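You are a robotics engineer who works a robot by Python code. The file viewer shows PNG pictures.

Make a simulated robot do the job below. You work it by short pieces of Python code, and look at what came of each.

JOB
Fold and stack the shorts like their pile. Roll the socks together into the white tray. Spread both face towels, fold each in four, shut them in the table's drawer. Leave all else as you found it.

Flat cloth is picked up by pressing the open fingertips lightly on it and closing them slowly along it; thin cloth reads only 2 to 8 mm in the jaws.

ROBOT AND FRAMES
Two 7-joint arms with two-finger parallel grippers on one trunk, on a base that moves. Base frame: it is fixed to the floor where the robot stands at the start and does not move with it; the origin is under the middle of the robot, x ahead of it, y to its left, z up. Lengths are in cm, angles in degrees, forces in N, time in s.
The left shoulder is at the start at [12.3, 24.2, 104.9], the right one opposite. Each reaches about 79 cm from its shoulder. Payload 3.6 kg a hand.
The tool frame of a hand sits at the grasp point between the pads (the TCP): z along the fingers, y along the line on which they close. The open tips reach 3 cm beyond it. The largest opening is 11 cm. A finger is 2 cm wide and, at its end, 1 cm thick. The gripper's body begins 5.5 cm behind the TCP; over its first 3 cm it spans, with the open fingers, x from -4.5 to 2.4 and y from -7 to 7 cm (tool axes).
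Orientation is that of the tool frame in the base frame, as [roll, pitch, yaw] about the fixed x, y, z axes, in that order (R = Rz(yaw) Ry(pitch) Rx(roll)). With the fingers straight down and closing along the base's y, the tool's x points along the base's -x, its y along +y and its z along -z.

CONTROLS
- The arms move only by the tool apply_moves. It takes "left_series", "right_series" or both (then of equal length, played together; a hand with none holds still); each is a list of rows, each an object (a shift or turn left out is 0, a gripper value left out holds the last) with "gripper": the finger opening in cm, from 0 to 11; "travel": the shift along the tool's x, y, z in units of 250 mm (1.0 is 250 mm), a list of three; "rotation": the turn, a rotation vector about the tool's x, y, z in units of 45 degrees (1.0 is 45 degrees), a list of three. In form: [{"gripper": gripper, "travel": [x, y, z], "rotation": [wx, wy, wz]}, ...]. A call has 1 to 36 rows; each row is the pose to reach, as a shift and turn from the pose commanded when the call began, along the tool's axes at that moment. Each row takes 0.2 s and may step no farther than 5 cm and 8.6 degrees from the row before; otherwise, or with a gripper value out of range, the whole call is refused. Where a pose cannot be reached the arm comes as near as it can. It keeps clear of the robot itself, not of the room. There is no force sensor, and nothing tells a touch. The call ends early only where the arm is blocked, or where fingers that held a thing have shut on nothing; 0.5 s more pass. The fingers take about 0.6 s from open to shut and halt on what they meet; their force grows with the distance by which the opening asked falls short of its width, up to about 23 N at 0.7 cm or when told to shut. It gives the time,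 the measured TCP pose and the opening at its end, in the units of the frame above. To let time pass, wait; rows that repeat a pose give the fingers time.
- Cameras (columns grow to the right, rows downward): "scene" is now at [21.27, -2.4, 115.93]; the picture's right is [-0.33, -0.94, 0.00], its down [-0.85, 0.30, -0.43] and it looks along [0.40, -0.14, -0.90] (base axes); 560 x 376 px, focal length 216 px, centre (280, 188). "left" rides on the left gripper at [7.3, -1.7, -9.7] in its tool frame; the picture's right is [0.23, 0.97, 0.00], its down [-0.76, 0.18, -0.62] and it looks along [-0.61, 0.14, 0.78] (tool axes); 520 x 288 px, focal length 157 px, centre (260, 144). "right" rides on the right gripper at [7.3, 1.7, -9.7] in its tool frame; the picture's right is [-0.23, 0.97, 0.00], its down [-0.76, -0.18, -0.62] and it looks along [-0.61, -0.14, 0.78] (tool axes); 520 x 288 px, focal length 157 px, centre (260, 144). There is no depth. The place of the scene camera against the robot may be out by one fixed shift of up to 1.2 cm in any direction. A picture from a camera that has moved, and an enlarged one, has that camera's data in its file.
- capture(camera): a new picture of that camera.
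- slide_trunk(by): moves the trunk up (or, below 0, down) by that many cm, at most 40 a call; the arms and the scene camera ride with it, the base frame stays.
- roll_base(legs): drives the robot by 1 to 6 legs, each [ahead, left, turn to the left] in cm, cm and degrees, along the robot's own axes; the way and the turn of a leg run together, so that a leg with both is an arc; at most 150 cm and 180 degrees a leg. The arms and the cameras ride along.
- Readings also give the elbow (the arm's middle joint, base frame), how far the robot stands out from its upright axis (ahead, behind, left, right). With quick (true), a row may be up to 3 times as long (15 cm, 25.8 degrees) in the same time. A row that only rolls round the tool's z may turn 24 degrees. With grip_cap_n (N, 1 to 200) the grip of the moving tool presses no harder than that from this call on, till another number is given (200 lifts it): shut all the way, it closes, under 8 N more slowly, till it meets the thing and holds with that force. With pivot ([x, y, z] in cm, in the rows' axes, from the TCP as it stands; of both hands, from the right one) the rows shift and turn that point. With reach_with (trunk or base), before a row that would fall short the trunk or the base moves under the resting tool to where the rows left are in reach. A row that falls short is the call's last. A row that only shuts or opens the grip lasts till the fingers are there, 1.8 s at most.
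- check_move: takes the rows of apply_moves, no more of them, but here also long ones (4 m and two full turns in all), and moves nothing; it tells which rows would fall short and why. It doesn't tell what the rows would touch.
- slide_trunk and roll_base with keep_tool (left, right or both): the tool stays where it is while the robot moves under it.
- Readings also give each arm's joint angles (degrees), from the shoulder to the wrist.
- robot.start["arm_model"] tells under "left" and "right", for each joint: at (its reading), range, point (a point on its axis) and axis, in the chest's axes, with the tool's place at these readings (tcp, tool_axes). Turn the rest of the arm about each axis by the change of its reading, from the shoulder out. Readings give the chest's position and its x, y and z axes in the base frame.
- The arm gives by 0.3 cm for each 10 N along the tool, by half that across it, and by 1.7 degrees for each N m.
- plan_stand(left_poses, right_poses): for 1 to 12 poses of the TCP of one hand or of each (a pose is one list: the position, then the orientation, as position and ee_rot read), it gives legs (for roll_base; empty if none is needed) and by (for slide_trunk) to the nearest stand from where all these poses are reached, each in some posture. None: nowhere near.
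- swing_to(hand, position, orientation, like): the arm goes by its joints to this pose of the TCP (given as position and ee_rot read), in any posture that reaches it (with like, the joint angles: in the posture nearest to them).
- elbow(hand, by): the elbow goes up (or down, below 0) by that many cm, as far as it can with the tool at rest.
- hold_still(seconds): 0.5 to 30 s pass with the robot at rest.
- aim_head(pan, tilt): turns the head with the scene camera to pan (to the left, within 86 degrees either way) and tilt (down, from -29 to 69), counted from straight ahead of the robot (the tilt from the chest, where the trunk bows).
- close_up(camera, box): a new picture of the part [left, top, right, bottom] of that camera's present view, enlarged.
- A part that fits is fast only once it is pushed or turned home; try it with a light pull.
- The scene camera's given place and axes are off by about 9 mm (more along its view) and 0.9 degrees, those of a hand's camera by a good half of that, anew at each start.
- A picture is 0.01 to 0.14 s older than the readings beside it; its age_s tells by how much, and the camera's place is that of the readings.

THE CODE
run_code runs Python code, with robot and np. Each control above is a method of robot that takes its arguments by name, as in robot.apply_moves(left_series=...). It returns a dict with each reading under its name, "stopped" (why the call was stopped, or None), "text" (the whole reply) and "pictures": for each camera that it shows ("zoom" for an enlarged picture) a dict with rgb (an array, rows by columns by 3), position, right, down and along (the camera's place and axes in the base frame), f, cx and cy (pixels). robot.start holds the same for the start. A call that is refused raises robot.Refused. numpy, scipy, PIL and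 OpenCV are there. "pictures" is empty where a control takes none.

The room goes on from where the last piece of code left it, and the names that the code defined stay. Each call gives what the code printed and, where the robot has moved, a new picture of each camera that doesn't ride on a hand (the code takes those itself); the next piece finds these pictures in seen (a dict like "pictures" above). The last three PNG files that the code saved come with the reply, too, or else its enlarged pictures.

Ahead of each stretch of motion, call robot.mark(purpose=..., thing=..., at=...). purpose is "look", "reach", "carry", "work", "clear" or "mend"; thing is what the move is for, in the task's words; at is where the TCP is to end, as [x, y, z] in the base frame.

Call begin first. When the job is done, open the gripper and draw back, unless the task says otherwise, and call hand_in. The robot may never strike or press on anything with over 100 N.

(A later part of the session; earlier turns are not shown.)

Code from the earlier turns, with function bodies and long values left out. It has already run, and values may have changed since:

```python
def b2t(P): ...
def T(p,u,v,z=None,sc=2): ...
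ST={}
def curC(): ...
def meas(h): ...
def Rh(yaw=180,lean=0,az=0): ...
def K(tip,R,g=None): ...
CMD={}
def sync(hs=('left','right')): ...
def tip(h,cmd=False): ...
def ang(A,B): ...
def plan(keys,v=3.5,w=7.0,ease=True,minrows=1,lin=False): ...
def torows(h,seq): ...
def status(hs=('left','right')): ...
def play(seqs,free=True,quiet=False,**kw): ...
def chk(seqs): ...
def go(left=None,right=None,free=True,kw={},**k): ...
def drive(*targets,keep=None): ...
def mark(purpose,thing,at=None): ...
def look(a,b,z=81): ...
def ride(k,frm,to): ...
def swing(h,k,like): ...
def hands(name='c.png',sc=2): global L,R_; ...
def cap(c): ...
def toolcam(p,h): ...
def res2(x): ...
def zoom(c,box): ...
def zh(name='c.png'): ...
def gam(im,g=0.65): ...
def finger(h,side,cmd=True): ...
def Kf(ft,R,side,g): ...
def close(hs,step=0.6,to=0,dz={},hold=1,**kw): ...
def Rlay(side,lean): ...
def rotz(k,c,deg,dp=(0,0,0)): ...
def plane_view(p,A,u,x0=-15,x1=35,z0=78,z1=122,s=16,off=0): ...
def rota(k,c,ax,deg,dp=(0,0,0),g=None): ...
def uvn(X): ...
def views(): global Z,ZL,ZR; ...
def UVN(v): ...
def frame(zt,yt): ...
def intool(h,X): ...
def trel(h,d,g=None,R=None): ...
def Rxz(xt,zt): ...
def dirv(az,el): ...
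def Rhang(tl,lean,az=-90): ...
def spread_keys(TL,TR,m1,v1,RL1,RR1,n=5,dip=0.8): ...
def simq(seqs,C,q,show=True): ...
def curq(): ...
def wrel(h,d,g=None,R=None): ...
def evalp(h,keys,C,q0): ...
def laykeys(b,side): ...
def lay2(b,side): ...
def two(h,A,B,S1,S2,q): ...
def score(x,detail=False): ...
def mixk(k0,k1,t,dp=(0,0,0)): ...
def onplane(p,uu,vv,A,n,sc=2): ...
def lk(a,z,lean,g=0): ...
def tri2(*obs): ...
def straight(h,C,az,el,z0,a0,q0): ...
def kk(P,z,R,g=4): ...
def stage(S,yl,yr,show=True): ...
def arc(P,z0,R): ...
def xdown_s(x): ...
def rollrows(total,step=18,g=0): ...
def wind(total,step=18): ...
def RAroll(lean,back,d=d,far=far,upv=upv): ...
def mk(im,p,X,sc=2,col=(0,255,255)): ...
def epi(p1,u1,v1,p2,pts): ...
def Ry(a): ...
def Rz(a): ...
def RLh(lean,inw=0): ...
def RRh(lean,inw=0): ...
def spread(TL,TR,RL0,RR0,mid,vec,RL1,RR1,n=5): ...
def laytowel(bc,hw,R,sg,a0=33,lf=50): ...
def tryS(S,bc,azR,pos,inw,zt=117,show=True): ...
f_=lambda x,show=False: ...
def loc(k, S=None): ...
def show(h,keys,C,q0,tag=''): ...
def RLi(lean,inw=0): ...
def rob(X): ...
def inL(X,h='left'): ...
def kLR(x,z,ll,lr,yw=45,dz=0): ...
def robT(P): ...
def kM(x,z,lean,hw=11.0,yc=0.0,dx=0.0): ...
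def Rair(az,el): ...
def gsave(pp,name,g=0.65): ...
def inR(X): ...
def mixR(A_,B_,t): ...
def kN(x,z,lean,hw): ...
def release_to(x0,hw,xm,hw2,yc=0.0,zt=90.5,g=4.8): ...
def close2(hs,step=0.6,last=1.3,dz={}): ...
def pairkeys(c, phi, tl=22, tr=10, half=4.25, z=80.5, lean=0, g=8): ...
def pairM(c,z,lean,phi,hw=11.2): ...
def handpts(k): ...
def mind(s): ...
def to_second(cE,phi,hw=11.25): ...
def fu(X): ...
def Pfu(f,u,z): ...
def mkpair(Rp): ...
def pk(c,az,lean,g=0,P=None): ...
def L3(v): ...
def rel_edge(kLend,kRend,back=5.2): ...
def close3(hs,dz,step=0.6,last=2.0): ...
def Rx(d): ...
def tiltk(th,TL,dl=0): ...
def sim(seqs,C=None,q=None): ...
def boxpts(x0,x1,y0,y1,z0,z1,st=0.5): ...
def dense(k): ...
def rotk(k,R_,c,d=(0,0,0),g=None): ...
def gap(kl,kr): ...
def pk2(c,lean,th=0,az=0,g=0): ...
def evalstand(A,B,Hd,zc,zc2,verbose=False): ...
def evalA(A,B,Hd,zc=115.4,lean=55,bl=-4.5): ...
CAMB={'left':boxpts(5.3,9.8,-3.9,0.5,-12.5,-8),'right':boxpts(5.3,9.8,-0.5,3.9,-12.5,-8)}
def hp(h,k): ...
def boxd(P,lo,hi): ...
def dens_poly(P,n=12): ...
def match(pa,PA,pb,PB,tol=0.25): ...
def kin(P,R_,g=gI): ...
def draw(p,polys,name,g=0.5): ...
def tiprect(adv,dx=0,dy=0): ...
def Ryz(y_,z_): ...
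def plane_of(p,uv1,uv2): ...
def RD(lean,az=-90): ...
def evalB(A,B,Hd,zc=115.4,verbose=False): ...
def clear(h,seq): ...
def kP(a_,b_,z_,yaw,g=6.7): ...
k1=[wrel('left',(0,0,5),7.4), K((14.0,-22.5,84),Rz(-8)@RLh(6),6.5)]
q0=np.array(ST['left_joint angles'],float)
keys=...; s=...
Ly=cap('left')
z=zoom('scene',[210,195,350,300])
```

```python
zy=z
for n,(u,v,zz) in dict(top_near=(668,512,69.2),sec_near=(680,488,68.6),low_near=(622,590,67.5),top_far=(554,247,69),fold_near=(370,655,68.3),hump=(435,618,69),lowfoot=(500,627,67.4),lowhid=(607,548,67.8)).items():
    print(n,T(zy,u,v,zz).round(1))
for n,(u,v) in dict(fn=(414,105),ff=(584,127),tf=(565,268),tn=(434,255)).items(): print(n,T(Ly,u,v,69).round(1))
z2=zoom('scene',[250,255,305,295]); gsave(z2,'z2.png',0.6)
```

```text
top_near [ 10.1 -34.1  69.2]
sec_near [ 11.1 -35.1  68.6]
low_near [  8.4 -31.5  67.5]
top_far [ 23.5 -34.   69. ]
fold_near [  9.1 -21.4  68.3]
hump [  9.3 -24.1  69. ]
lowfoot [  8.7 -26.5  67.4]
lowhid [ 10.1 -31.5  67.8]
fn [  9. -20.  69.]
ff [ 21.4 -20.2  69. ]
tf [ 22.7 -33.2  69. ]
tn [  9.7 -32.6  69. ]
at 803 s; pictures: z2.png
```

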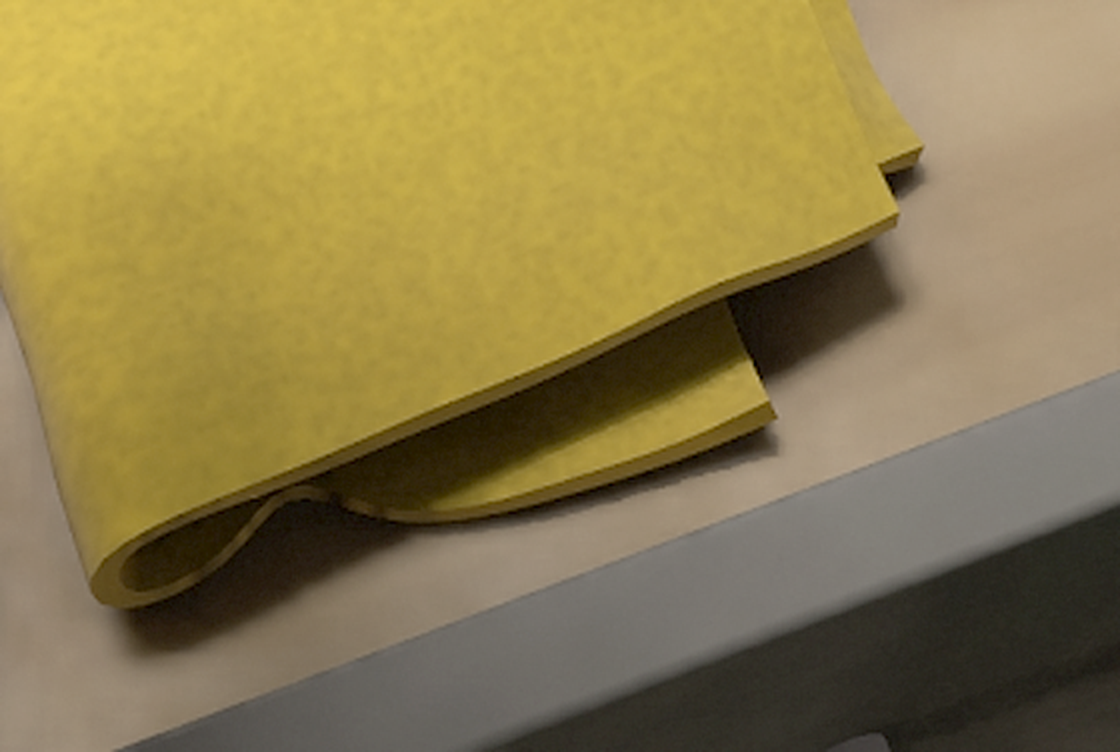

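```python
mark('reach','green face towel',(23.5,16,83))
keys=[K((22,-12,91),RD(18,-15),5.5),K((26,4,89),RD(36,-16),5),K((22.3,16.4,85.3),RD(50,-16),5)]
s=plan(dict(left=keys)); sim(s); print(clear('left',s['left']))
play(s)
Lg=cap('left'); gsave(Lg,'l.png',0.8)
```

```text
left max elbow b 35 min 8, minz 104 maxerr 0.0 minmarg 13
{'table': np.float64(5.2), 'pile': np.float64(7.9), 'front': np.float64(9.2), 'wallL': np.float64(8.4), 'wallR': np.float64(34.1), 'floor': np.float64(16.6)}
rows 15 t 807.5
  left tip [22.25 16.37 85.36] d [-0.05 -0.04  0.06] dR0.2 w 5.13 elb [-10.  35. 120.] q [57, 107, -92, 128, -6, -29, 22]
at 807 s; pictures: scene, l.png
```

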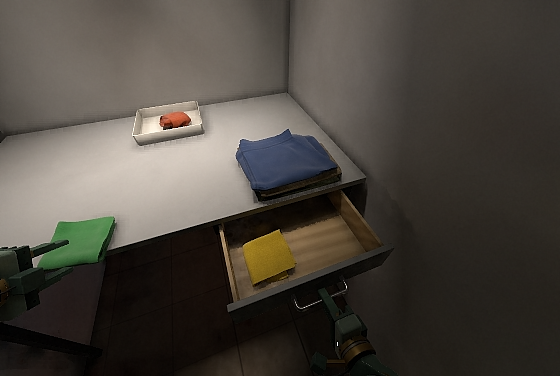

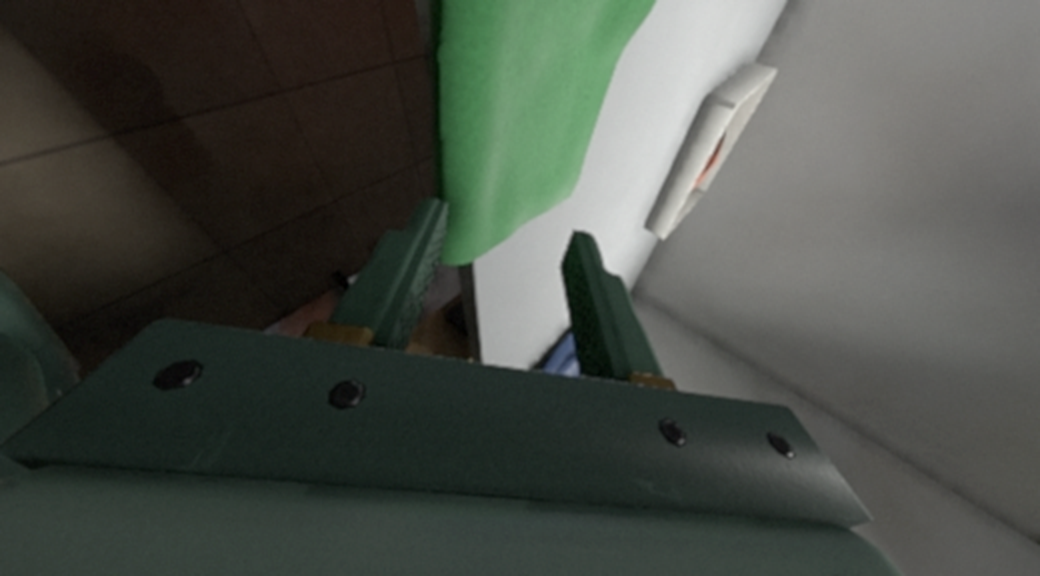

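```python
zg=zoom('scene',[20,205,130,285]); gsave(zg,'z.png',0.7)
print(np.asarray(zg['rgb']).shape)
print('cam',b2t(Lg['position']).round(1))
for zz in (79,80,81,82):
    print(zz,[T(Lg,u,v,zz).round(1) for u,v in [(441,5),(440,100),(442,190),(445,262)]])
print('edge',[T(Lg,u,v,80.2).round(1) for u,v in [(472,268),(482,362)]], 'under',[T(Lg,u,v,78.3).round(1) for u,v in [(459,268),(471,360)]])
print('far',[T(Lg,u,v,81.3).round(1) for u,v in [(574,192),(620,62),(655,2)]])
```

```text
(376, 560, 3)
cam [14.8 25.4 92.1]
79 [array([25.2, 22.7, 79. ]), array([24.5, 19.4, 79. ]), array([23.8, 15. , 79. ]), array([23. ,  9.7, 79. ])]
80 [array([24.4, 22.9, 80. ]), array([23.8, 19.9, 80. ]), array([23.1, 15.8, 80. ]), array([22.4, 10.9, 80. ])]
81 [array([23.6, 23.1, 81. ]), array([23. , 20.3, 81. ]), array([22.4, 16.6, 81. ]), array([21.8, 12.1, 81. ])]
82 [array([22.8, 23.3, 82. ]), array([22.3, 20.8, 82. ]), array([21.7, 17.4, 82. ]), array([21.2, 13.3, 82. ])]
edge [array([24.3,  9. , 80.2]), array([24.3, -5.7, 80.2])] under [array([24.6,  7.4, 78.3]), array([24.2, -7.8, 78.3])]
far [array([34.7, 10.8, 81.3]), array([37.2, 19.2, 81.3]), array([40. , 21.8, 81.3])]
at 807 s; pictures: z.png
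```

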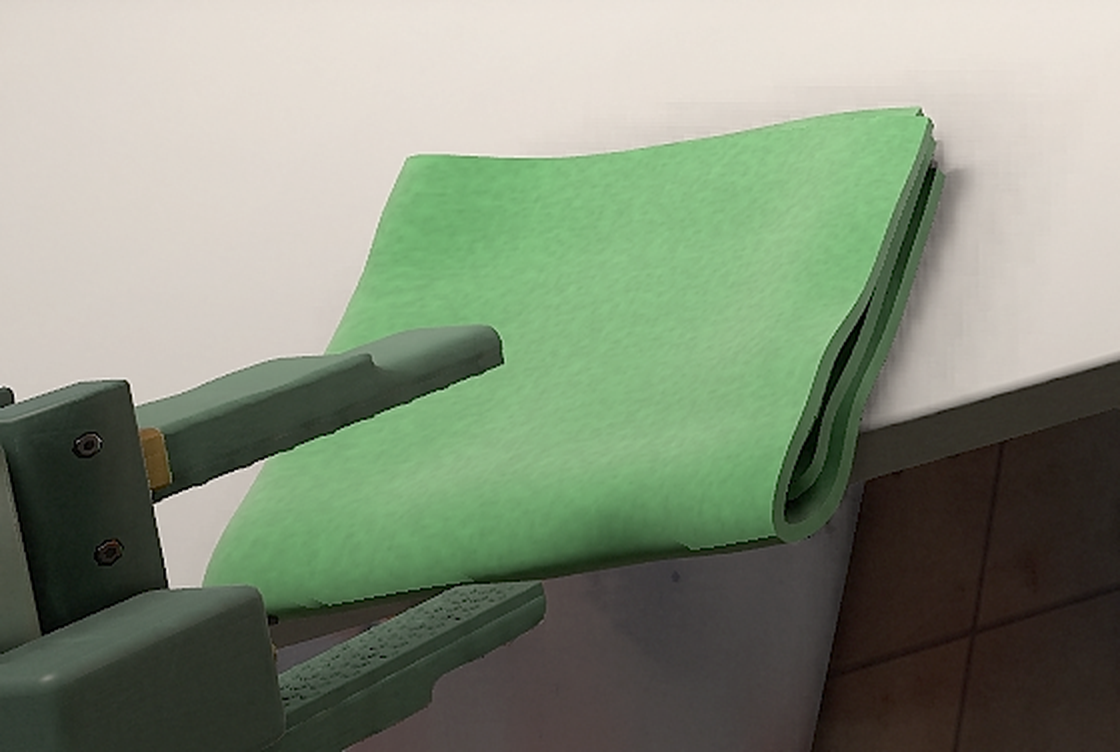

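```python
print('scene cam',b2t(zg['position']).round(1))
print('fold R',tri2((zg,783,532),(Lg,446,262)))
print('far R',tri2((zg,921,110),(Lg,574,192)))
print('lower tip',tri2((zg,543,590),(Lg,445,203)), 'upper tip',tri2((zg,502,360),(Lg,566,262)))
for zz in (79,80,81):
    print(zz,[T(zg,u,v,zz).round(1) for u,v in [(783,538),(680,556),(550,580),(400,597),(270,615)]])
print('edge',[T(zg,u,v,80.2).round(1) for u,v in [(860,433),(1118,356)]])
print('left side',[T(zg,u,v,81.2).round(1) for u,v in [(408,156),(365,270),(262,465),(205,575)]])
print('right side',[T(zg,u,v,81.2).round(1) for u,v in [(932,122),(870,300),(800,440)]])
p_,Rm=meas('left')[:2]
def fing(tipc,R,w):
    tipc=np.array(tipc,float)
    return dict(up_in=(tipc+R[:,1]*w/2).round(1),lo_in=(tipc-R[:,1]*w/2).round(1),lo_out=(tipc-R[:,1]*(w/2+1)).round(1))
print(fing(tip('left'),Rm,5.13))
```

```text
scene cam [-13.9 -21.3 129.6]
fold R (array([22.16, 11.71, 80.82]), array([0.17, 0.17]))
far R (array([35.38, 10.37, 81.12]), array([0.19, 0.19]))
lower tip (array([22.02, 16.38, 81.68]), array([0.01, 0.01])) upper tip (array([24.58, 14.51, 87.22]), array([0.06, 0.06]))
79 [array([23.5, 13. , 79. ]), array([23.9, 15.4, 79. ]), array([24.3, 18.4, 79. ]), array([25.1, 21.9, 79. ]), array([25.6, 24.9, 79. ])]
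80 [array([22.8, 12.3, 80. ]), array([23.1, 14.7, 80. ]), array([23.5, 17.6, 80. ]), array([24.3, 21.1, 80. ]), array([24.9, 24. , 80. ])]
81 [array([22.1, 11.6, 81. ]), array([22.4, 13.9, 81. ]), array([22.8, 16.8, 81. ]), array([23.5, 20.2, 81. ]), array([24.1, 23.1, 81. ])]
edge [array([25.3, 10.8, 80.2]), array([25.4,  4.6, 80.2])]
left side [array([38.8, 24.3, 81.2]), array([34.7, 24.1, 81.2]), array([28.7, 24.6, 81.2]), array([25.7, 24.8, 81.2])]
right side [array([35. , 10.1, 81.2]), array([28.8, 10.7, 81.2]), array([24.8, 11.6, 81.2])]
{'up_in': array([23.8, 15.9, 87.3]), 'lo_in': array([20.7, 16.8, 83.4]), 'lo_out': array([20. , 17. , 82.6])}
at 807 s; pictures: none, as the robot has not moved
```

```python
def fpoly(p_,R,w):
    out=[]
    for sgn in (1,-1):
        c=p_+3*R[:,2]
        out.append(([c+R[:,0]*x+R[:,1]*sgn*y for x,y in [(-1,w/2),(1,w/2),(1,w/2+1),(-1,w/2+1)]],(255,0,0)))
        out.append(([c+R[:,0]*x+R[:,1]*sgn*w/2+R[:,2]*zz for x,zz in [(-1,0),(1,0),(1,-3),(-1,-3)]],(255,255,0)))
    return out
p_,Rm=meas('left')[:2]
edge=[([(25.4,b_,80.2) for b_ in np.linspace(-10,25,8)],(0,255,255)),([(25.4,b_,78.3) for b_ in np.linspace(-10,25,8)],(0,128,255))]
draw(Lg,fpoly(p_,Rm,5.13)+edge,'l.png',0.7)
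draw(zg,fpoly(p_,Rm,5.13)+edge,'z.png',0.7)
print('Ly edge',[T(Ly,u,v,80.2).round(1) for u,v in [(803,2),(740,120),(652,290)]],[T(Ly,u,v,78.3).round(1) for u,v in [(768,2),(705,140),(640,275)]])
```

```text
Ly edge [array([ 25. , -13.2,  80.2]), array([ 24.9, -17. ,  80.2]), array([ 24.8, -26.7,  80.2])] [array([ 25. , -13.1,  78.3]), array([ 25. , -18.3,  78.3]), array([ 24.8, -26.9,  78.3])]
at 807 s; pictures: l.png, z.png
```

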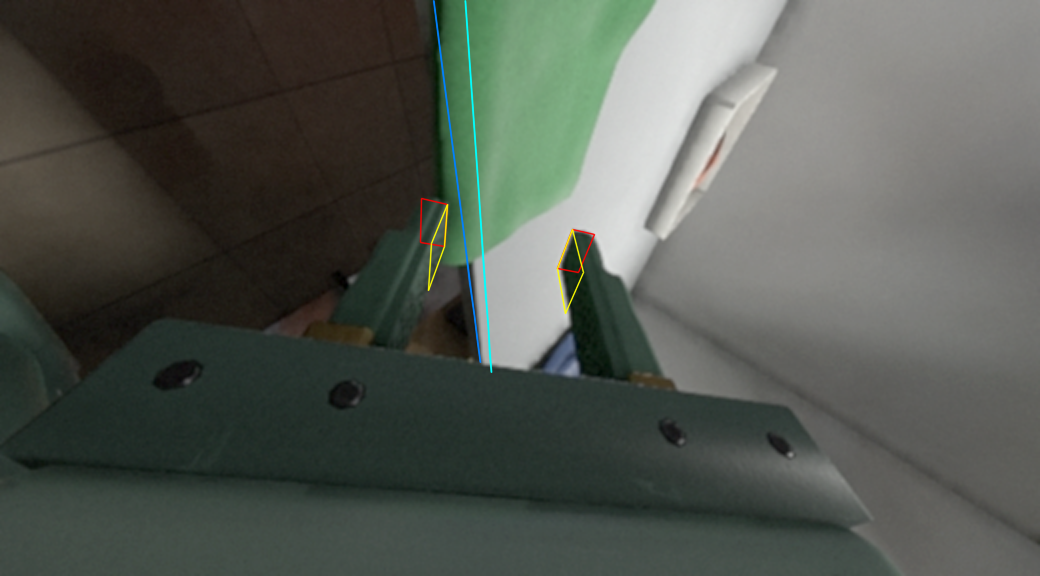

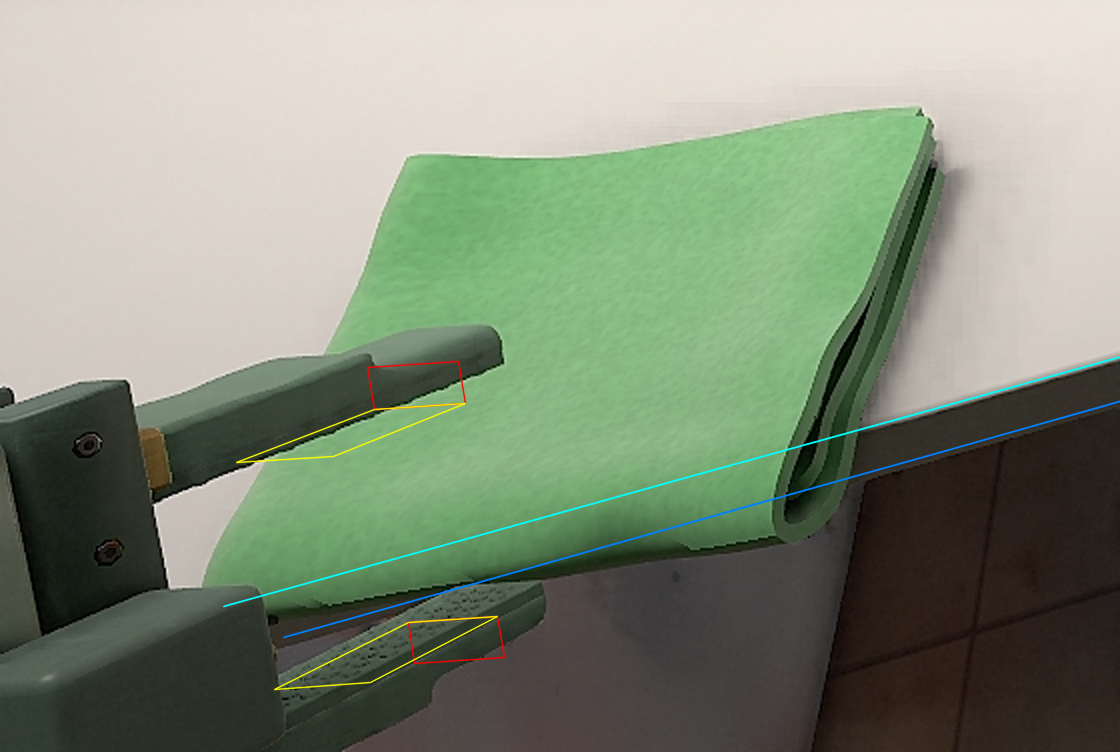

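```python
Rg=RD(50,-9)
def kU(U,w,R=None,g=None):
    R=Rg if R is None else R
    return K(np.array(U,float)-R[:,1]*w/2,R,w if g is None else g)
kin=[kU((23.9,17.0,84.6),5.3,RD(50,-12)),kU((25.7,17.3,83.0),5.0)]
s=plan(dict(left=kin),v=1.6); print(len(s['left'])); sim(s); chk(s)
allk=kin+[kU((26.0,17.3,81.3),4.6),kU((24.5,17.5,81.25),4.0),kU((24.5,17.5,81.25),1.0)]
q=show('left',allk,curC(),np.array(ST['left_joint angles'],float))
```

```text
5
   left max elbow b 35 min 35, minz 116 maxerr 0.0 minmarg 16
every row is in reach
    left 0 err0.0 marg18 elb [ -8.  35. 118.] b[35,35] [ 60. 103. -99. 126. -10. -35.  30.]
    left 1 err0.0 marg22 elb [ -7.  35. 116.] b[35,35] [ 60.  99. -99. 122.  -6. -38.  31.]
    left 2 err0.0 marg25 elb [ -6.  34. 115.] b[34,34] [  60.   96. -101.  119.   -9.  -38.   34.]
    left 3 err0.0 marg23 elb [ -6.  35. 116.] b[35,35] [  60.   98. -102.  121.  -12.  -39.   36.]
    left 4 err0.0 marg23 elb [ -7.  35. 116.] b[35,35] [ 60.  99. -99. 121.  -7. -38.  31.]
at 807 s; pictures: scene
```

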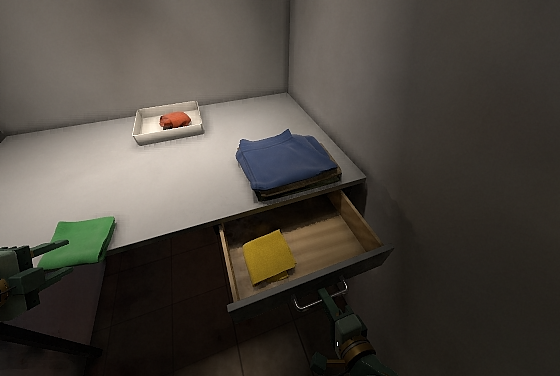

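```python
mark('reach','green face towel',kU((25.7,17.3,83.0),5.0)[0])
play(s,free=False)
Lg2=cap('left'); zg2=zoom('scene',[20,205,130,285])
p_,Rm=meas('left')[:2]
draw(Lg2,fpoly(p_,Rm,ST['left_opening'] if 'left_opening' in ST else 5.1)+edge,'l.png',0.7)
gsave(zg2,'z.png',0.7)
```

```text
rows 5 t 809.0
  left tip [24.1  17.44 81.1 ] d [-0.01 -0.11  0.02] dR0.1 w 5.13 elb [ -7.  35. 116.] q [59, 99, -98, 122, -6, -38, 31]
at 809 s; pictures: scene, l.png, z.png
```

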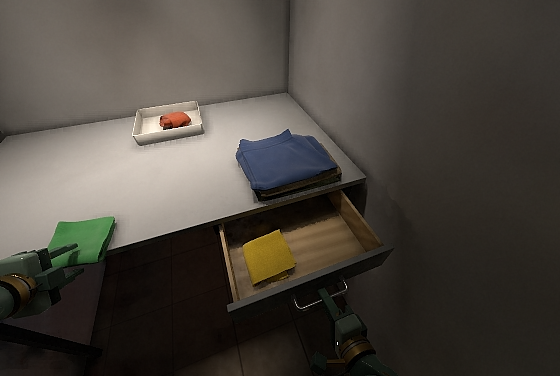

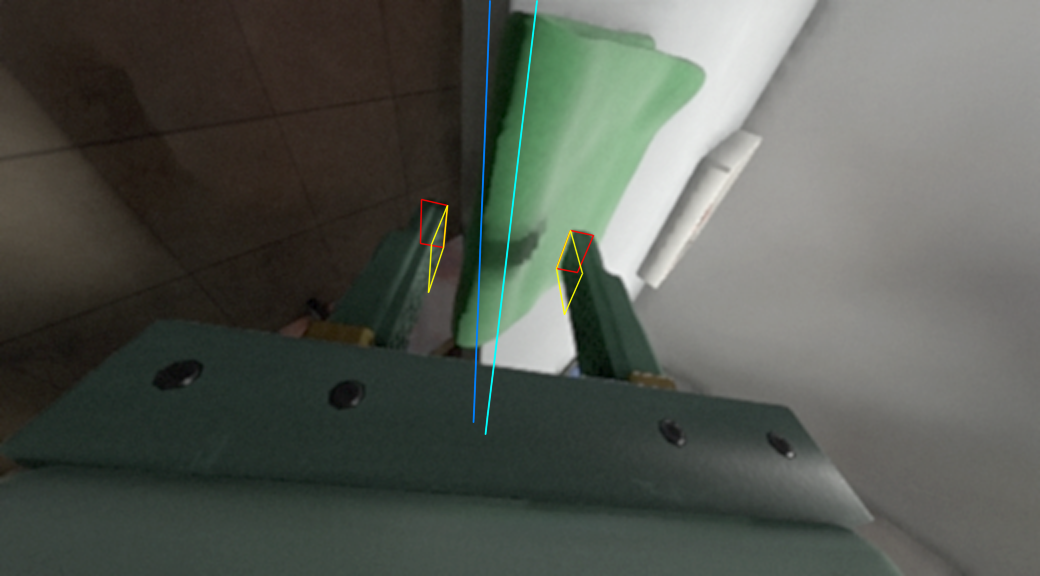

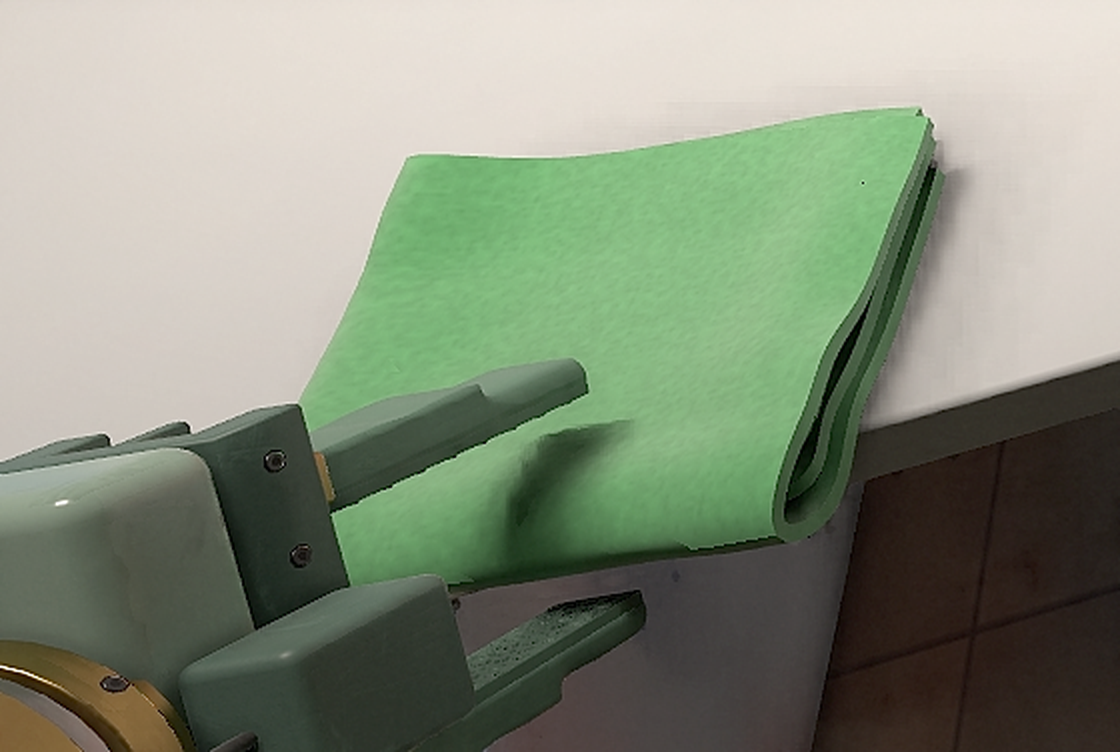

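```python
print('cam',b2t(Lg2['position']).round(1))
for zz in (79.5,80.2,80.9):
    print(zz,'Lg2',[T(Lg2,u,v,zz).round(2) for u,v in [(510,3),(479,355)]],'Lg',[T(Lg,u,v,zz).round(2) for u,v in [(472,268),(482,362)]])
for zz in (77.6,78.3,79):
    print(zz,'under',[T(Lg2,u,v,zz).round(2) for u,v in [(462,3),(461,230)]])
print('fold R',tri2((Lg2,457,343),(Lg,446,262)))
print('fold L',[T(Lg2,514,14,zz).round(1) for zz in (80.5,81,81.5)])
print('fold mid',[T(Lg2,478,205,zz).round(1) for zz in (79.5,80,80.5,81)])
print('far L',[T(Lg2,705,75,zz).round(1) for zz in (81,82,83)], tri2((Lg2,705,75),(zg2,408,156)))
```

```text
cam [15.7 25.6 87.9]
79.5 Lg2 [array([25.06, 24.75, 79.5 ]), array([24.53,  6.  , 79.5 ])] Lg [array([24.88,  8.04, 79.5 ]), array([24.81, -7.49, 79.5 ])]
80.2 Lg2 [array([24.28, 24.82, 80.2 ]), array([23.79,  7.63, 80.2 ])] Lg [array([24.33,  9.  , 80.2 ]), array([24.26, -5.67, 80.2 ])]
80.9 Lg2 [array([23.5 , 24.89, 80.9 ]), array([23.05,  9.26, 80.9 ])] Lg [array([23.77,  9.96, 80.9 ]), array([23.71, -3.85, 80.9 ])]
77.6 under [array([24.87, 24.49, 77.6 ]), array([24.69, 15.67, 77.6 ])]
78.3 under [array([24.25, 24.57, 78.3 ]), array([24.08, 16.34, 78.3 ])]
79 under [array([23.63, 24.64, 79.  ]), array([23.46, 17.02, 79.  ])]
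fold R (array([21.87, 11.64, 80.64]), array([0.19, 0.19]))
fold L [array([24.1, 24.6, 80.5]), array([23.6, 24.7, 81. ]), array([23. , 24.8, 81.5])]
fold mid [array([24. , 18.3, 79.5]), array([23.5, 18.8, 80. ]), array([23. , 19.2, 80.5]), array([22.5, 19.6, 81. ])]
far L [array([44.3, 21.8, 81. ]), array([40.1, 22.3, 82. ]), array([36. , 22.9, 83. ])] (array([37.08, 22.76, 82.76]), array([0.03, 0.03]))
at 809 s; pictures: none, as the robot has not moved
```

```python
mark('reach','green face towel',kU((24.5,17.9,81.15),4.0)[0])
s=plan(dict(left=[kU((26.4,17.7,81.9),4.7),kU((26.3,17.7,81.15),4.6),kU((24.5,17.9,81.1),4.0)]),v=[1.2,0.6,0.7],lin=True)
print(len(s['left']))
play(s,free=False)
Lg3=cap('left'); zg3=zoom('scene',[20,205,130,285])
gsave(Lg3,'l.png',0.7); gsave(zg3,'z.png',0.7)
```

```text
7
rows 7 t 810.8
  left tip [23.22 18.11 79.63] d [-0.01  0.02  0.06] dR0.2 w 4.15 elb [ -6.  34. 116.] q [58, 98, -101, 121, -13, -38, 37]
at 811 s; pictures: scene, l.png, z.png
```

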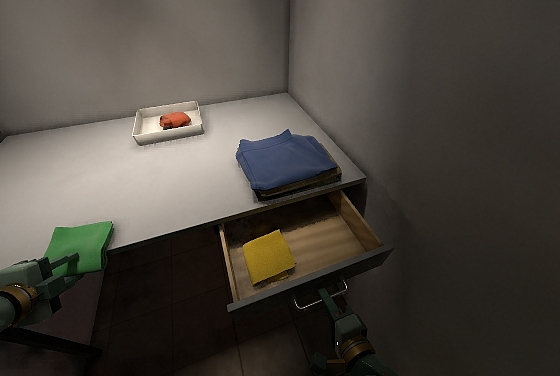

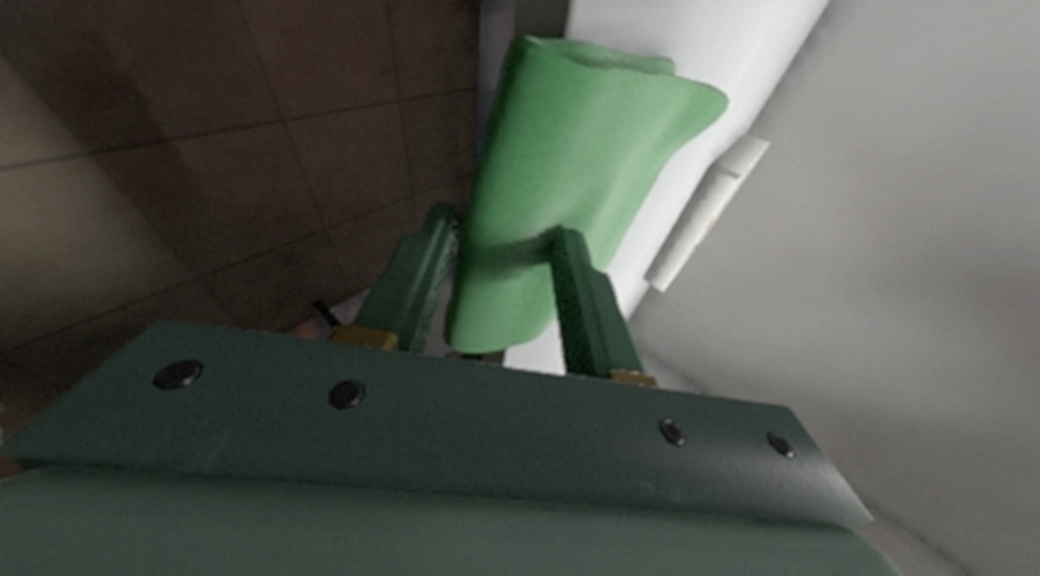

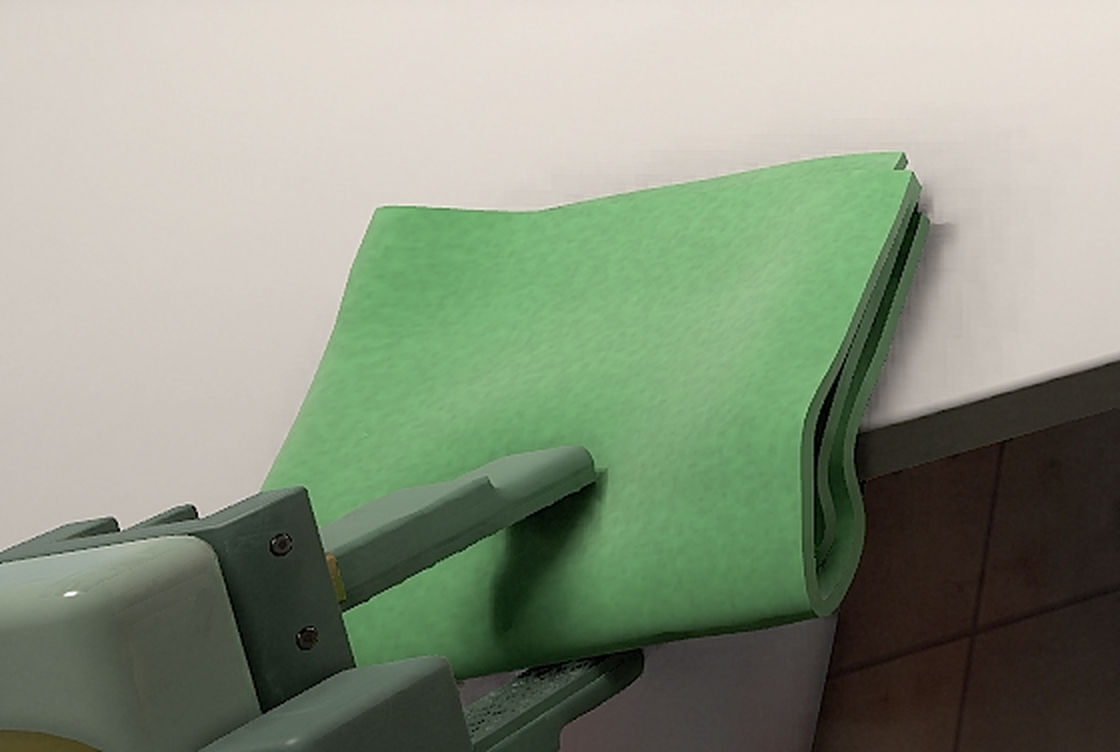

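```python
print('fold R',tri2((Lg3,462,347),(zg3,822,605)))
print('cam',b2t(Lg3['position']).round(1))
print('fold L',[T(Lg3,528,38,zz).round(1) for zz in (79,79.5,80,80.5)])
print('fold mid silhouette',[T(Lg3,470,205,zz).round(1) for zz in (78,78.5,79,79.5,80)])
print('edge',[T(Lg3,u,v,80.2).round(2) for u,v in [(570,3),(503,360)]],[T(Lg3,u,v,79.6).round(2) for u,v in [(570,3),(503,360)]])
p_,Rm=meas('left')[:2]; print(fing(tip('left'),Rm,4.15))
zl=zoom('left',[190,70,330,190]); gsave(zl,'l.png',0.6)
for ln in (58,64,70):
    R2=RD(ln,-9); print(ln, fing(np.array((24.5,17.9,81.1))-R2[:,1]*2.1,R2,4.2))
    q=show('left',[kU((24.5,17.9,81.1),4.2,R2),kU((24.5,17.9,81.2),1.0,R2),kU((25.5,17.9,86),1.0,R2)],curC(),np.array(ST['left_joint angles'],float))
```

```text
fold R (array([21.07, 11.55, 79.13]), array([0.01, 0.01]))
cam [14.8 26.2 86.4]
fold L [array([24. , 24.7, 79. ]), array([23.3, 24.8, 79.5]), array([22.7, 24.9, 80. ]), array([22.1, 25. , 80.5])]
fold mid silhouette [array([22.6, 19.1, 78. ]), array([22.2, 19.5, 78.5]), array([21.7, 20. , 79. ]), array([21.2, 20.4, 79.5]), array([20.8, 20.8, 80. ])]
edge [array([24.06, 25.67, 80.2 ]), array([23.54,  8.59, 80.2 ])] [array([24.95, 25.62, 79.6 ]), array([24.39,  6.88, 79.6 ])]
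{'up_in': array([24.5, 17.9, 81.2]), 'lo_in': array([21.9, 18.3, 78. ]), 'lo_out': array([21.3, 18.4, 77.3])}
58 {'up_in': array([24.5, 17.9, 81.1]), 'lo_in': array([22.3, 18.2, 77.5]), 'lo_out': array([21.8, 18.3, 76.7])}
    left 0 err0.0 marg26 elb [ -6.  34. 114.] b[34,34] [  60.   95. -109.  118.  -29.  -48.   55.]
    left 1 err0.0 marg24 elb [ -6.  34. 115.] b[34,34] [  61.   97. -106.  120.  -26.  -45.   51.]
    left 2 err0.0 marg19 elb [ -9.  35. 117.] b[35,35] [ 63. 103. -99. 125. -16. -39.  39.]
64 {'up_in': array([24.5, 17.9, 81.1]), 'lo_in': array([22.7, 18.2, 77.3]), 'lo_out': array([22.2, 18.3, 76.4])}
    left 0 err0.0 marg25 elb [ -5.  34. 113.] b[34,34] [  59.   93. -112.  116.  -36.  -57.   66.]
    left 1 err0.0 marg26 elb [ -5.  34. 114.] b[34,34] [  61.   95. -110.  118.  -35.  -54.   63.]
    left 2 err0.0 marg21 elb [ -8.  35. 117.] b[35,35] [  63.  102. -104.  123.  -29.  -46.   52.]
70 {'up_in': array([24.5, 17.9, 81.1]), 'lo_in': array([23.1, 18.1, 77.2]), 'lo_out': array([22.7, 18.2, 76.2])}
    left 0 err0.0 marg26 elb [ -4.  33. 112.] b[33,34] [  59.   89. -116.  113.  -40.  -67.   75.]
    left 1 err0.0 marg29 elb [ -4.  34. 113.] b[34,34] [  61.   92. -114.  115.  -39.  -64.   72.]
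    left 2 err0.0 marg23 elb [ -7.  35. 116.] b[34,35] [  64.   99. -109.  121.  -37.  -55.   63.]
at 811 s; pictures: l.png
```

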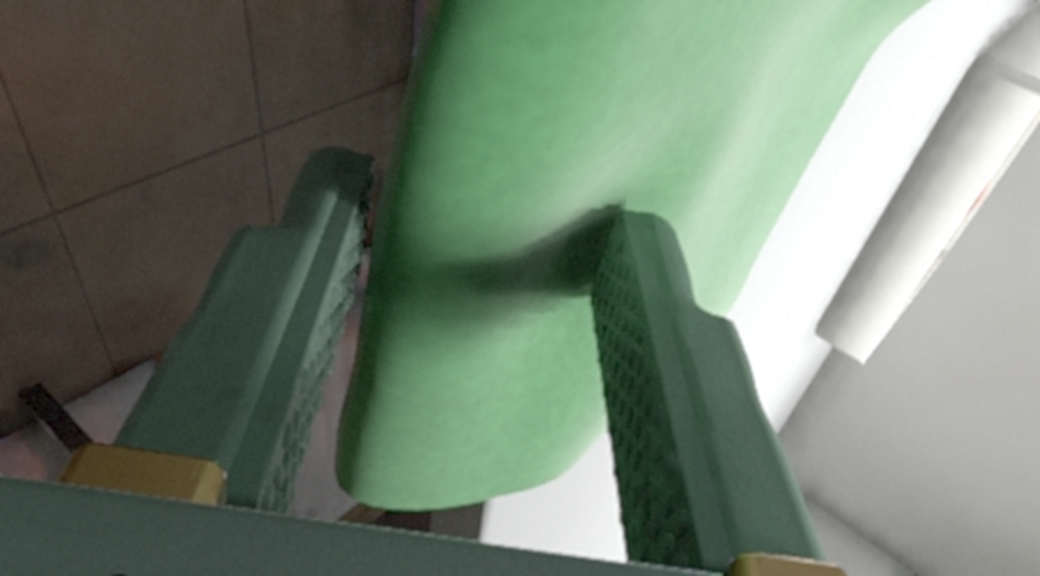

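```python
U=(24.5,17.9,81.15)
mark('reach','green face towel',kU(U,1.0,RD(56,-9))[0])
ks=[kU(U,4.3,RD(58,-9)),kU(U,4.3,RD(66,-9)),kU(U,4.2,RD(73,-9)),kU(U,3.6,RD(74,-9)),kU(U,2.9,RD(71,-9)),kU(U,2.2,RD(66,-9)),kU((24.5,17.9,81.25),1.6,RD(61,-9)),kU((24.5,17.9,81.35),1.0,RD(57,-9),g=0.9),kU((24.5,17.9,81.4),1.0,RD(56,-9),g=0.0),kU((24.5,17.9,81.4),1.0,RD(56,-9),g=0.0)]
s={'left':[(k[0],k[1],k[2]) for k in ks]}
sim(s); chk(s)
play(s,free=False)
Lg4=cap('left'); zg4=zoom('scene',[20,205,130,285])
gsave(Lg4,'l.png',0.7); gsave(zg4,'z.png',0.7)
```

```text
left max elbow b 35 min 33, minz 111 maxerr 0.0 minmarg 24
every row is in reach
rows 10 t 813.9
  left tip [24.17 17.97 80.94] d [-0.06  0.02 -0.06] dR0.4 w 1.05 elb [ -6.  34. 116.] q [59, 98, -103, 120, -23, -44, 48]
at 814 s; pictures: scene, l.png, z.png
```

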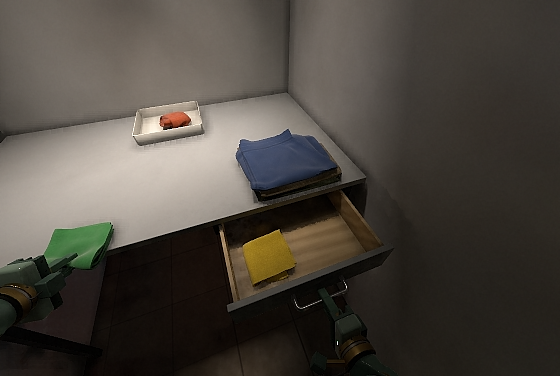

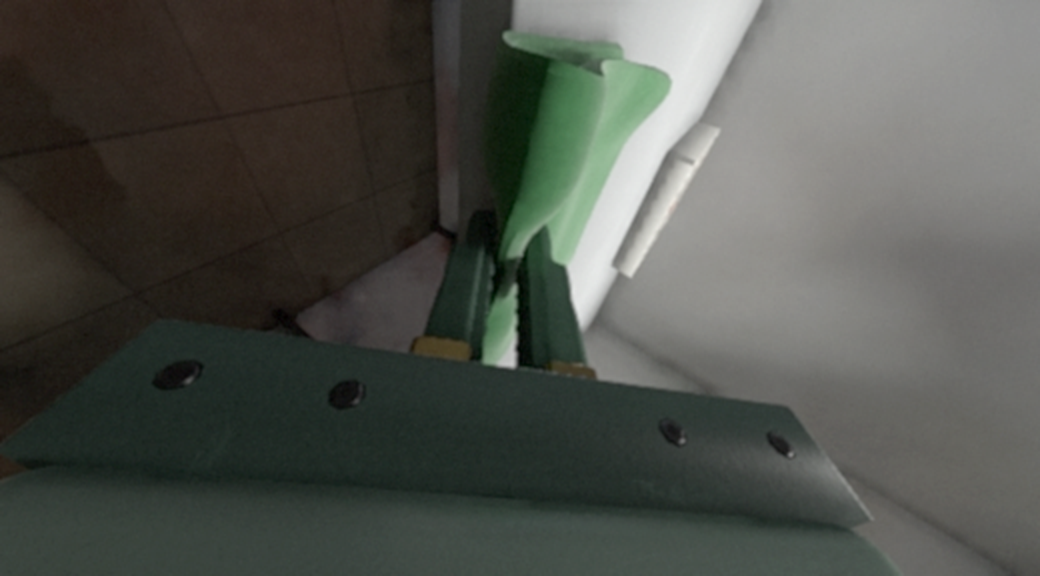

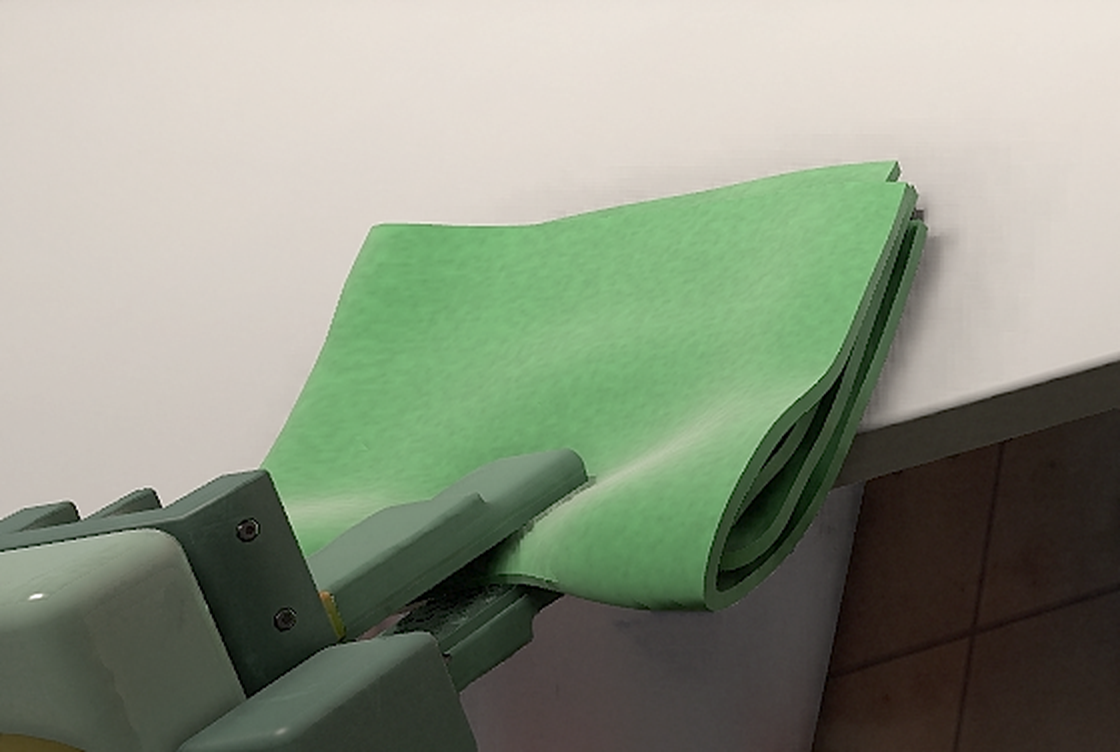

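```python
print(CAMB)
p_,Rm=meas('left')[:2]
# housing corners seen by hand camera, on plane z=-5.5 (tool) and x=2.4
def ray_tool(p,u,v):
    d=np.array(p['along'])+np.array(p['right'])*(u/2-p['cx'])/p['f']+np.array(p['down'])*(v/2-p['cy'])/p['f']
    o=b2t(np.array(p['position'])); d=b2t(np.array(p['position'])+d)-o
    return Rm.T@(o-p_),Rm.T@d
for u,v in [(157,321),(795,406),(0,440),(873,520)]:
    o,d=ray_tool(Lg4,u,v)
    print((u,v),'z=-5.5',(o+d*(-5.5-o[2])/d[2]).round(2),'x=2.4',(o+d*(2.4-o[0])/d[0]).round(2),'x=2',(o+d*(2.0-o[0])/d[0]).round(2))
```

```text
{'left': array([[  5.3,  -3.9, -12.5],
       [  5.3,  -3.9, -12. ],
       [  5.3,  -3.9, -11.5],
       ...,
       [  9.8,   0.1,  -9. ],
       [  9.8,   0.1,  -8.5],
       [  9.8,   0.1,  -8. ]], shape=(900, 3)), 'right': array([[  5.3,  -0.5, -12.5],
       [  5.3,  -0.5, -12. ],
       [  5.3,  -0.5, -11.5],
       ...,
       [  9.8,   3.5,  -9. ],
       [  9.8,   3.5,  -8.5],
       [  9.8,   3.5,  -8. ]], shape=(900, 3))}
(157, 321) z=-5.5 [ 2.44 -5.32 -5.5 ] x=2.4 [ 2.4  -5.36 -5.47] x=2 [ 2.   -5.77 -5.17]
(795, 406) z=-5.5 [ 2.49  5.34 -5.5 ] x=2.4 [ 2.4   5.48 -5.43] x=2 [ 2.    6.08 -5.12]
(0, 440) z=-5.5 [ -2.29 -10.26  -5.5 ] x=2.4 [ 2.4  -5.41 -7.18] x=2 [ 2.   -5.83 -7.04]
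(873, 520) z=-5.5 [-2.89 13.15 -5.5 ] x=2.4 [ 2.4   5.34 -7.28] x=2 [ 2.    5.93 -7.14]
at 814 s; pictures: none, as the robot has not moved
```

```python
kc=[K((26.0,17.0,86.5),RD(48,-12),0),K((28,11,92.5),RD(32,-22),0),K((22,-14,92.5),RD(24,-58),0),K((14.8,-38,89.5),RD(29,-87),0),K((13.2,-50.5,80.5),RD(38),0)]
s=plan(dict(left=kc),v=[2.2,3,3.8,3.8,3]); print(len(s['left'])); sim(s); chk(s); print(clear('left',s['left']))
ksw=[K((13.2,-50.3,77.6),RD(40),0),K((13.2,-47.6,74.2),RD(44),0),K((13.2,-44.4,71.0),RD(49),0),K((13.2,-42.2,69.2),RD(52),0)]
q=show('left',kc+ksw,curC(),np.array(ST['left_joint angles'],float))
print(clear('left',ksw))
kr=(CMD['right'][0],CMD['right'][1],1.2)
print([round(float(gap((k[0],k[1],1.0),kr)),1) for k in kc+ksw])
```

```text
26
   left max elbow b 35 min -10, minz 95 maxerr 0.0 minmarg 15
every row is in reach
{'table': np.float64(1.6), 'pile': np.float64(5.0), 'front': np.float64(7.0), 'wallL': np.float64(15.6), 'wallR': np.float64(6.9), 'floor': np.float64(12.2)}
    left 0 err0.0 marg20 elb [ -8.  35. 119.] b[35,35] [ 54. 104. -82. 124.  17. -31.   7.]
    left 1 err0.0 marg20 elb [ -4.  33. 119.] b[33,34] [ 32.  99. -35. 120.  87. -54. -42.]
    left 2 err0.0 marg19 elb [  9.  19. 102.] b[19,33] [  58.   48.  -43.  120.  101. -111.  -37.]
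    left 3 err0.0 marg25 elb [ 9. -1. 97.] b[-1,16] [  63.   11.  -53.   96.   87. -106.  -59.]
    left 4 err0.0 marg15 elb [  4. -10.  95.] b[-10,-3] [ 57.  -8. -54.  66.  65. -75. -87.]
    left 5 err0.0 marg16 elb [ 3. -9. 94.] b[-9,-9] [ 54.  -7. -55.  63.  63. -68. -93.]
    left 6 err0.0 marg19 elb [ 2. -6. 91.] b[-7,-6] [  48.   -2.  -54.   67.   63.  -60. -100.]
    left 7 err0.0 marg24 elb [ 1. -2. 89.] b[-4,-2] [  42.    4.  -53.   69.   66.  -51. -111.]
    left 8 err0.0 marg30 elb [ 0.  0. 88.] b[0,0] [  39.    7.  -53.   70.   70.  -45. -120.]
{'table': np.float64(2.5), 'pile': np.float64(5.0), 'front': np.float64(4.2), 'wallL': np.float64(9.5), 'wallR': np.float64(5.0), 'floor': np.float64(0.5)}
[53.5, 52.7, 35.2, 20.3, 12.9, 10.4, 8.1, 7.6, 7.7]
at 814 s; pictures: scene
```

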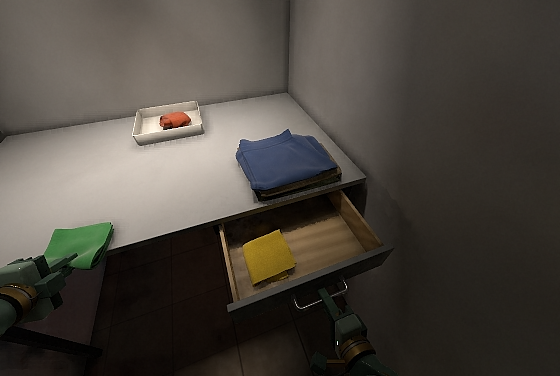

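```python
mark('carry','green face towel',K((13.2,-42.2,69.2),RD(52),0)[0])
play(s,free=False)
Lg5=cap('left'); zg5=zoom('scene',[250,175,400,285])
gsave(Lg5,'l.png',0.65); gsave(zg5,'z.png',0.65)
```

```text
rows 26 t 819.6
  left tip [ 13.14 -50.55  80.48] d [-0.05 -0.07 -0.  ] dR0.5 w 0.99 elb [ 5. -9. 96.] q [60, -6, -59, 66, 68, -73, -85]
at 820 s; pictures: scene, l.png, z.png
```

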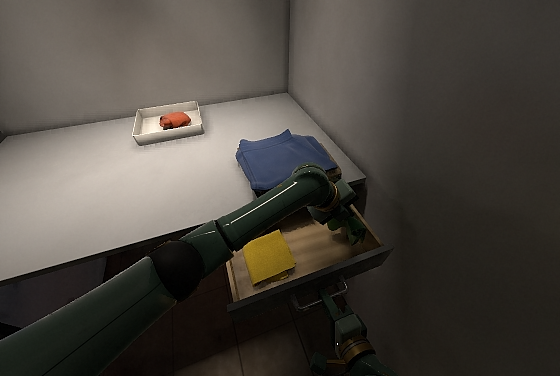

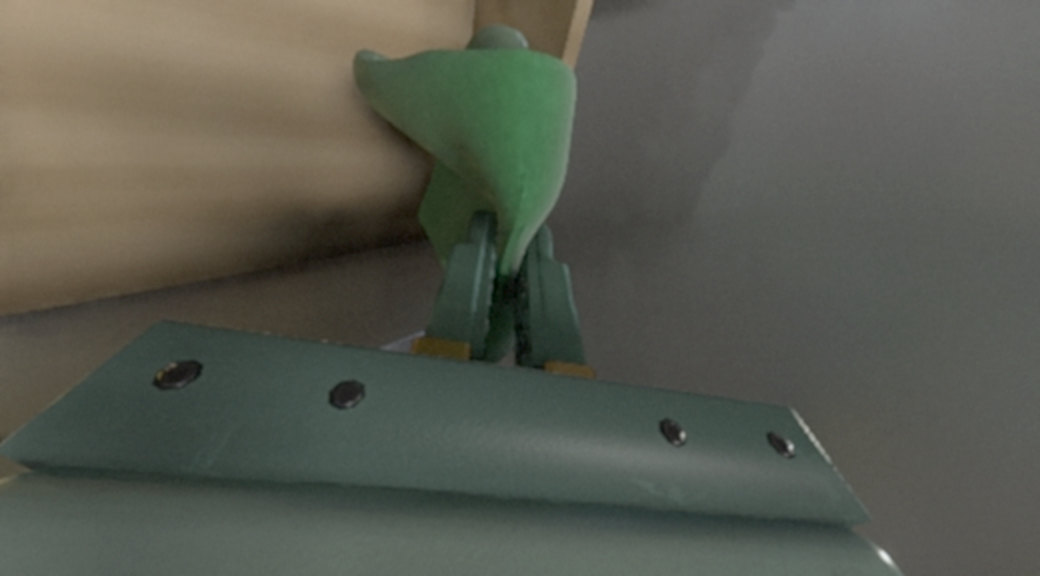

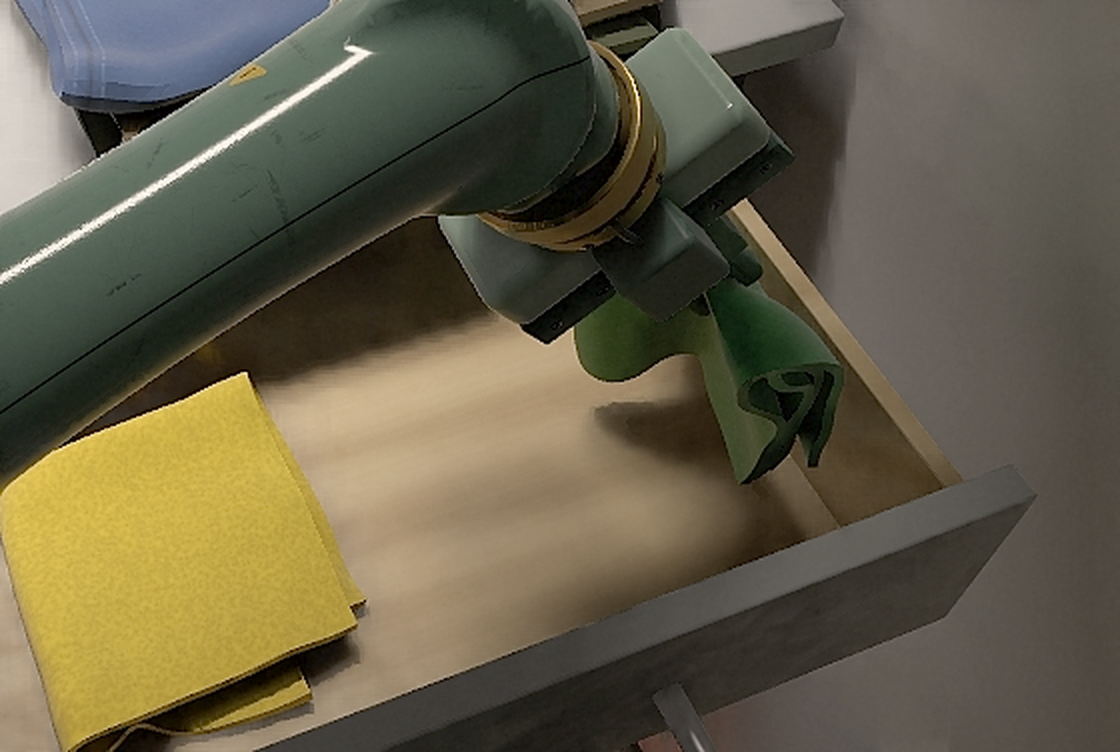

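```python
zg6=zoom('scene',[315,205,375,250]); gsave(zg6,'z.png',0.5)
zl6=zoom('left',[160,0,320,150]); gsave(zl6,'l.png',0.55)
print('low near',tri2((Lg5,420,217),(zg5,742,483)))
for uv in [(580,350),(600,376),(630,378)]:
    print('low far',uv,tri2((Lg5,356,66),(zg5,)+uv))
print('wall foot',[T(Lg5,u,v,67.0).round(1) for u,v in [(474,3),(472,35)]],'wall top',[T(Lg5,u,v,75.7).round(1) for u,v in [(578,3),(563,58)]])
print('front foot',[T(Lg5,u,v,67.0).round(1) for u,v in [(3,313),(420,240)]])
print(b2t(Lg5['position']).round(1))
```

```text
low near (array([  9.16, -51.18,  71.79]), array([0.5, 0.5]))
low far (580, 350) (array([ 17.15, -47.59,  72.81]), array([0.36, 0.36]))
low far (600, 376) (array([ 16.73, -48.47,  70.7 ]), array([0.64, 0.64]))
low far (630, 378) (array([ 16.44, -49.21,  70.36]), array([1.29, 1.29]))
wall foot [array([ 20.5, -55.9,  67. ]), array([ 19., -56.,  67.])] wall top [array([ 21.3, -55.9,  75.7]), array([ 19.3, -55.8,  75.7])]
front foot [array([  4.1, -31.9,  67. ]), array([  4.2, -52.9,  67. ])]
[ 19.8 -42.6  89.2]
at 821 s; pictures: z.png, l.png
```

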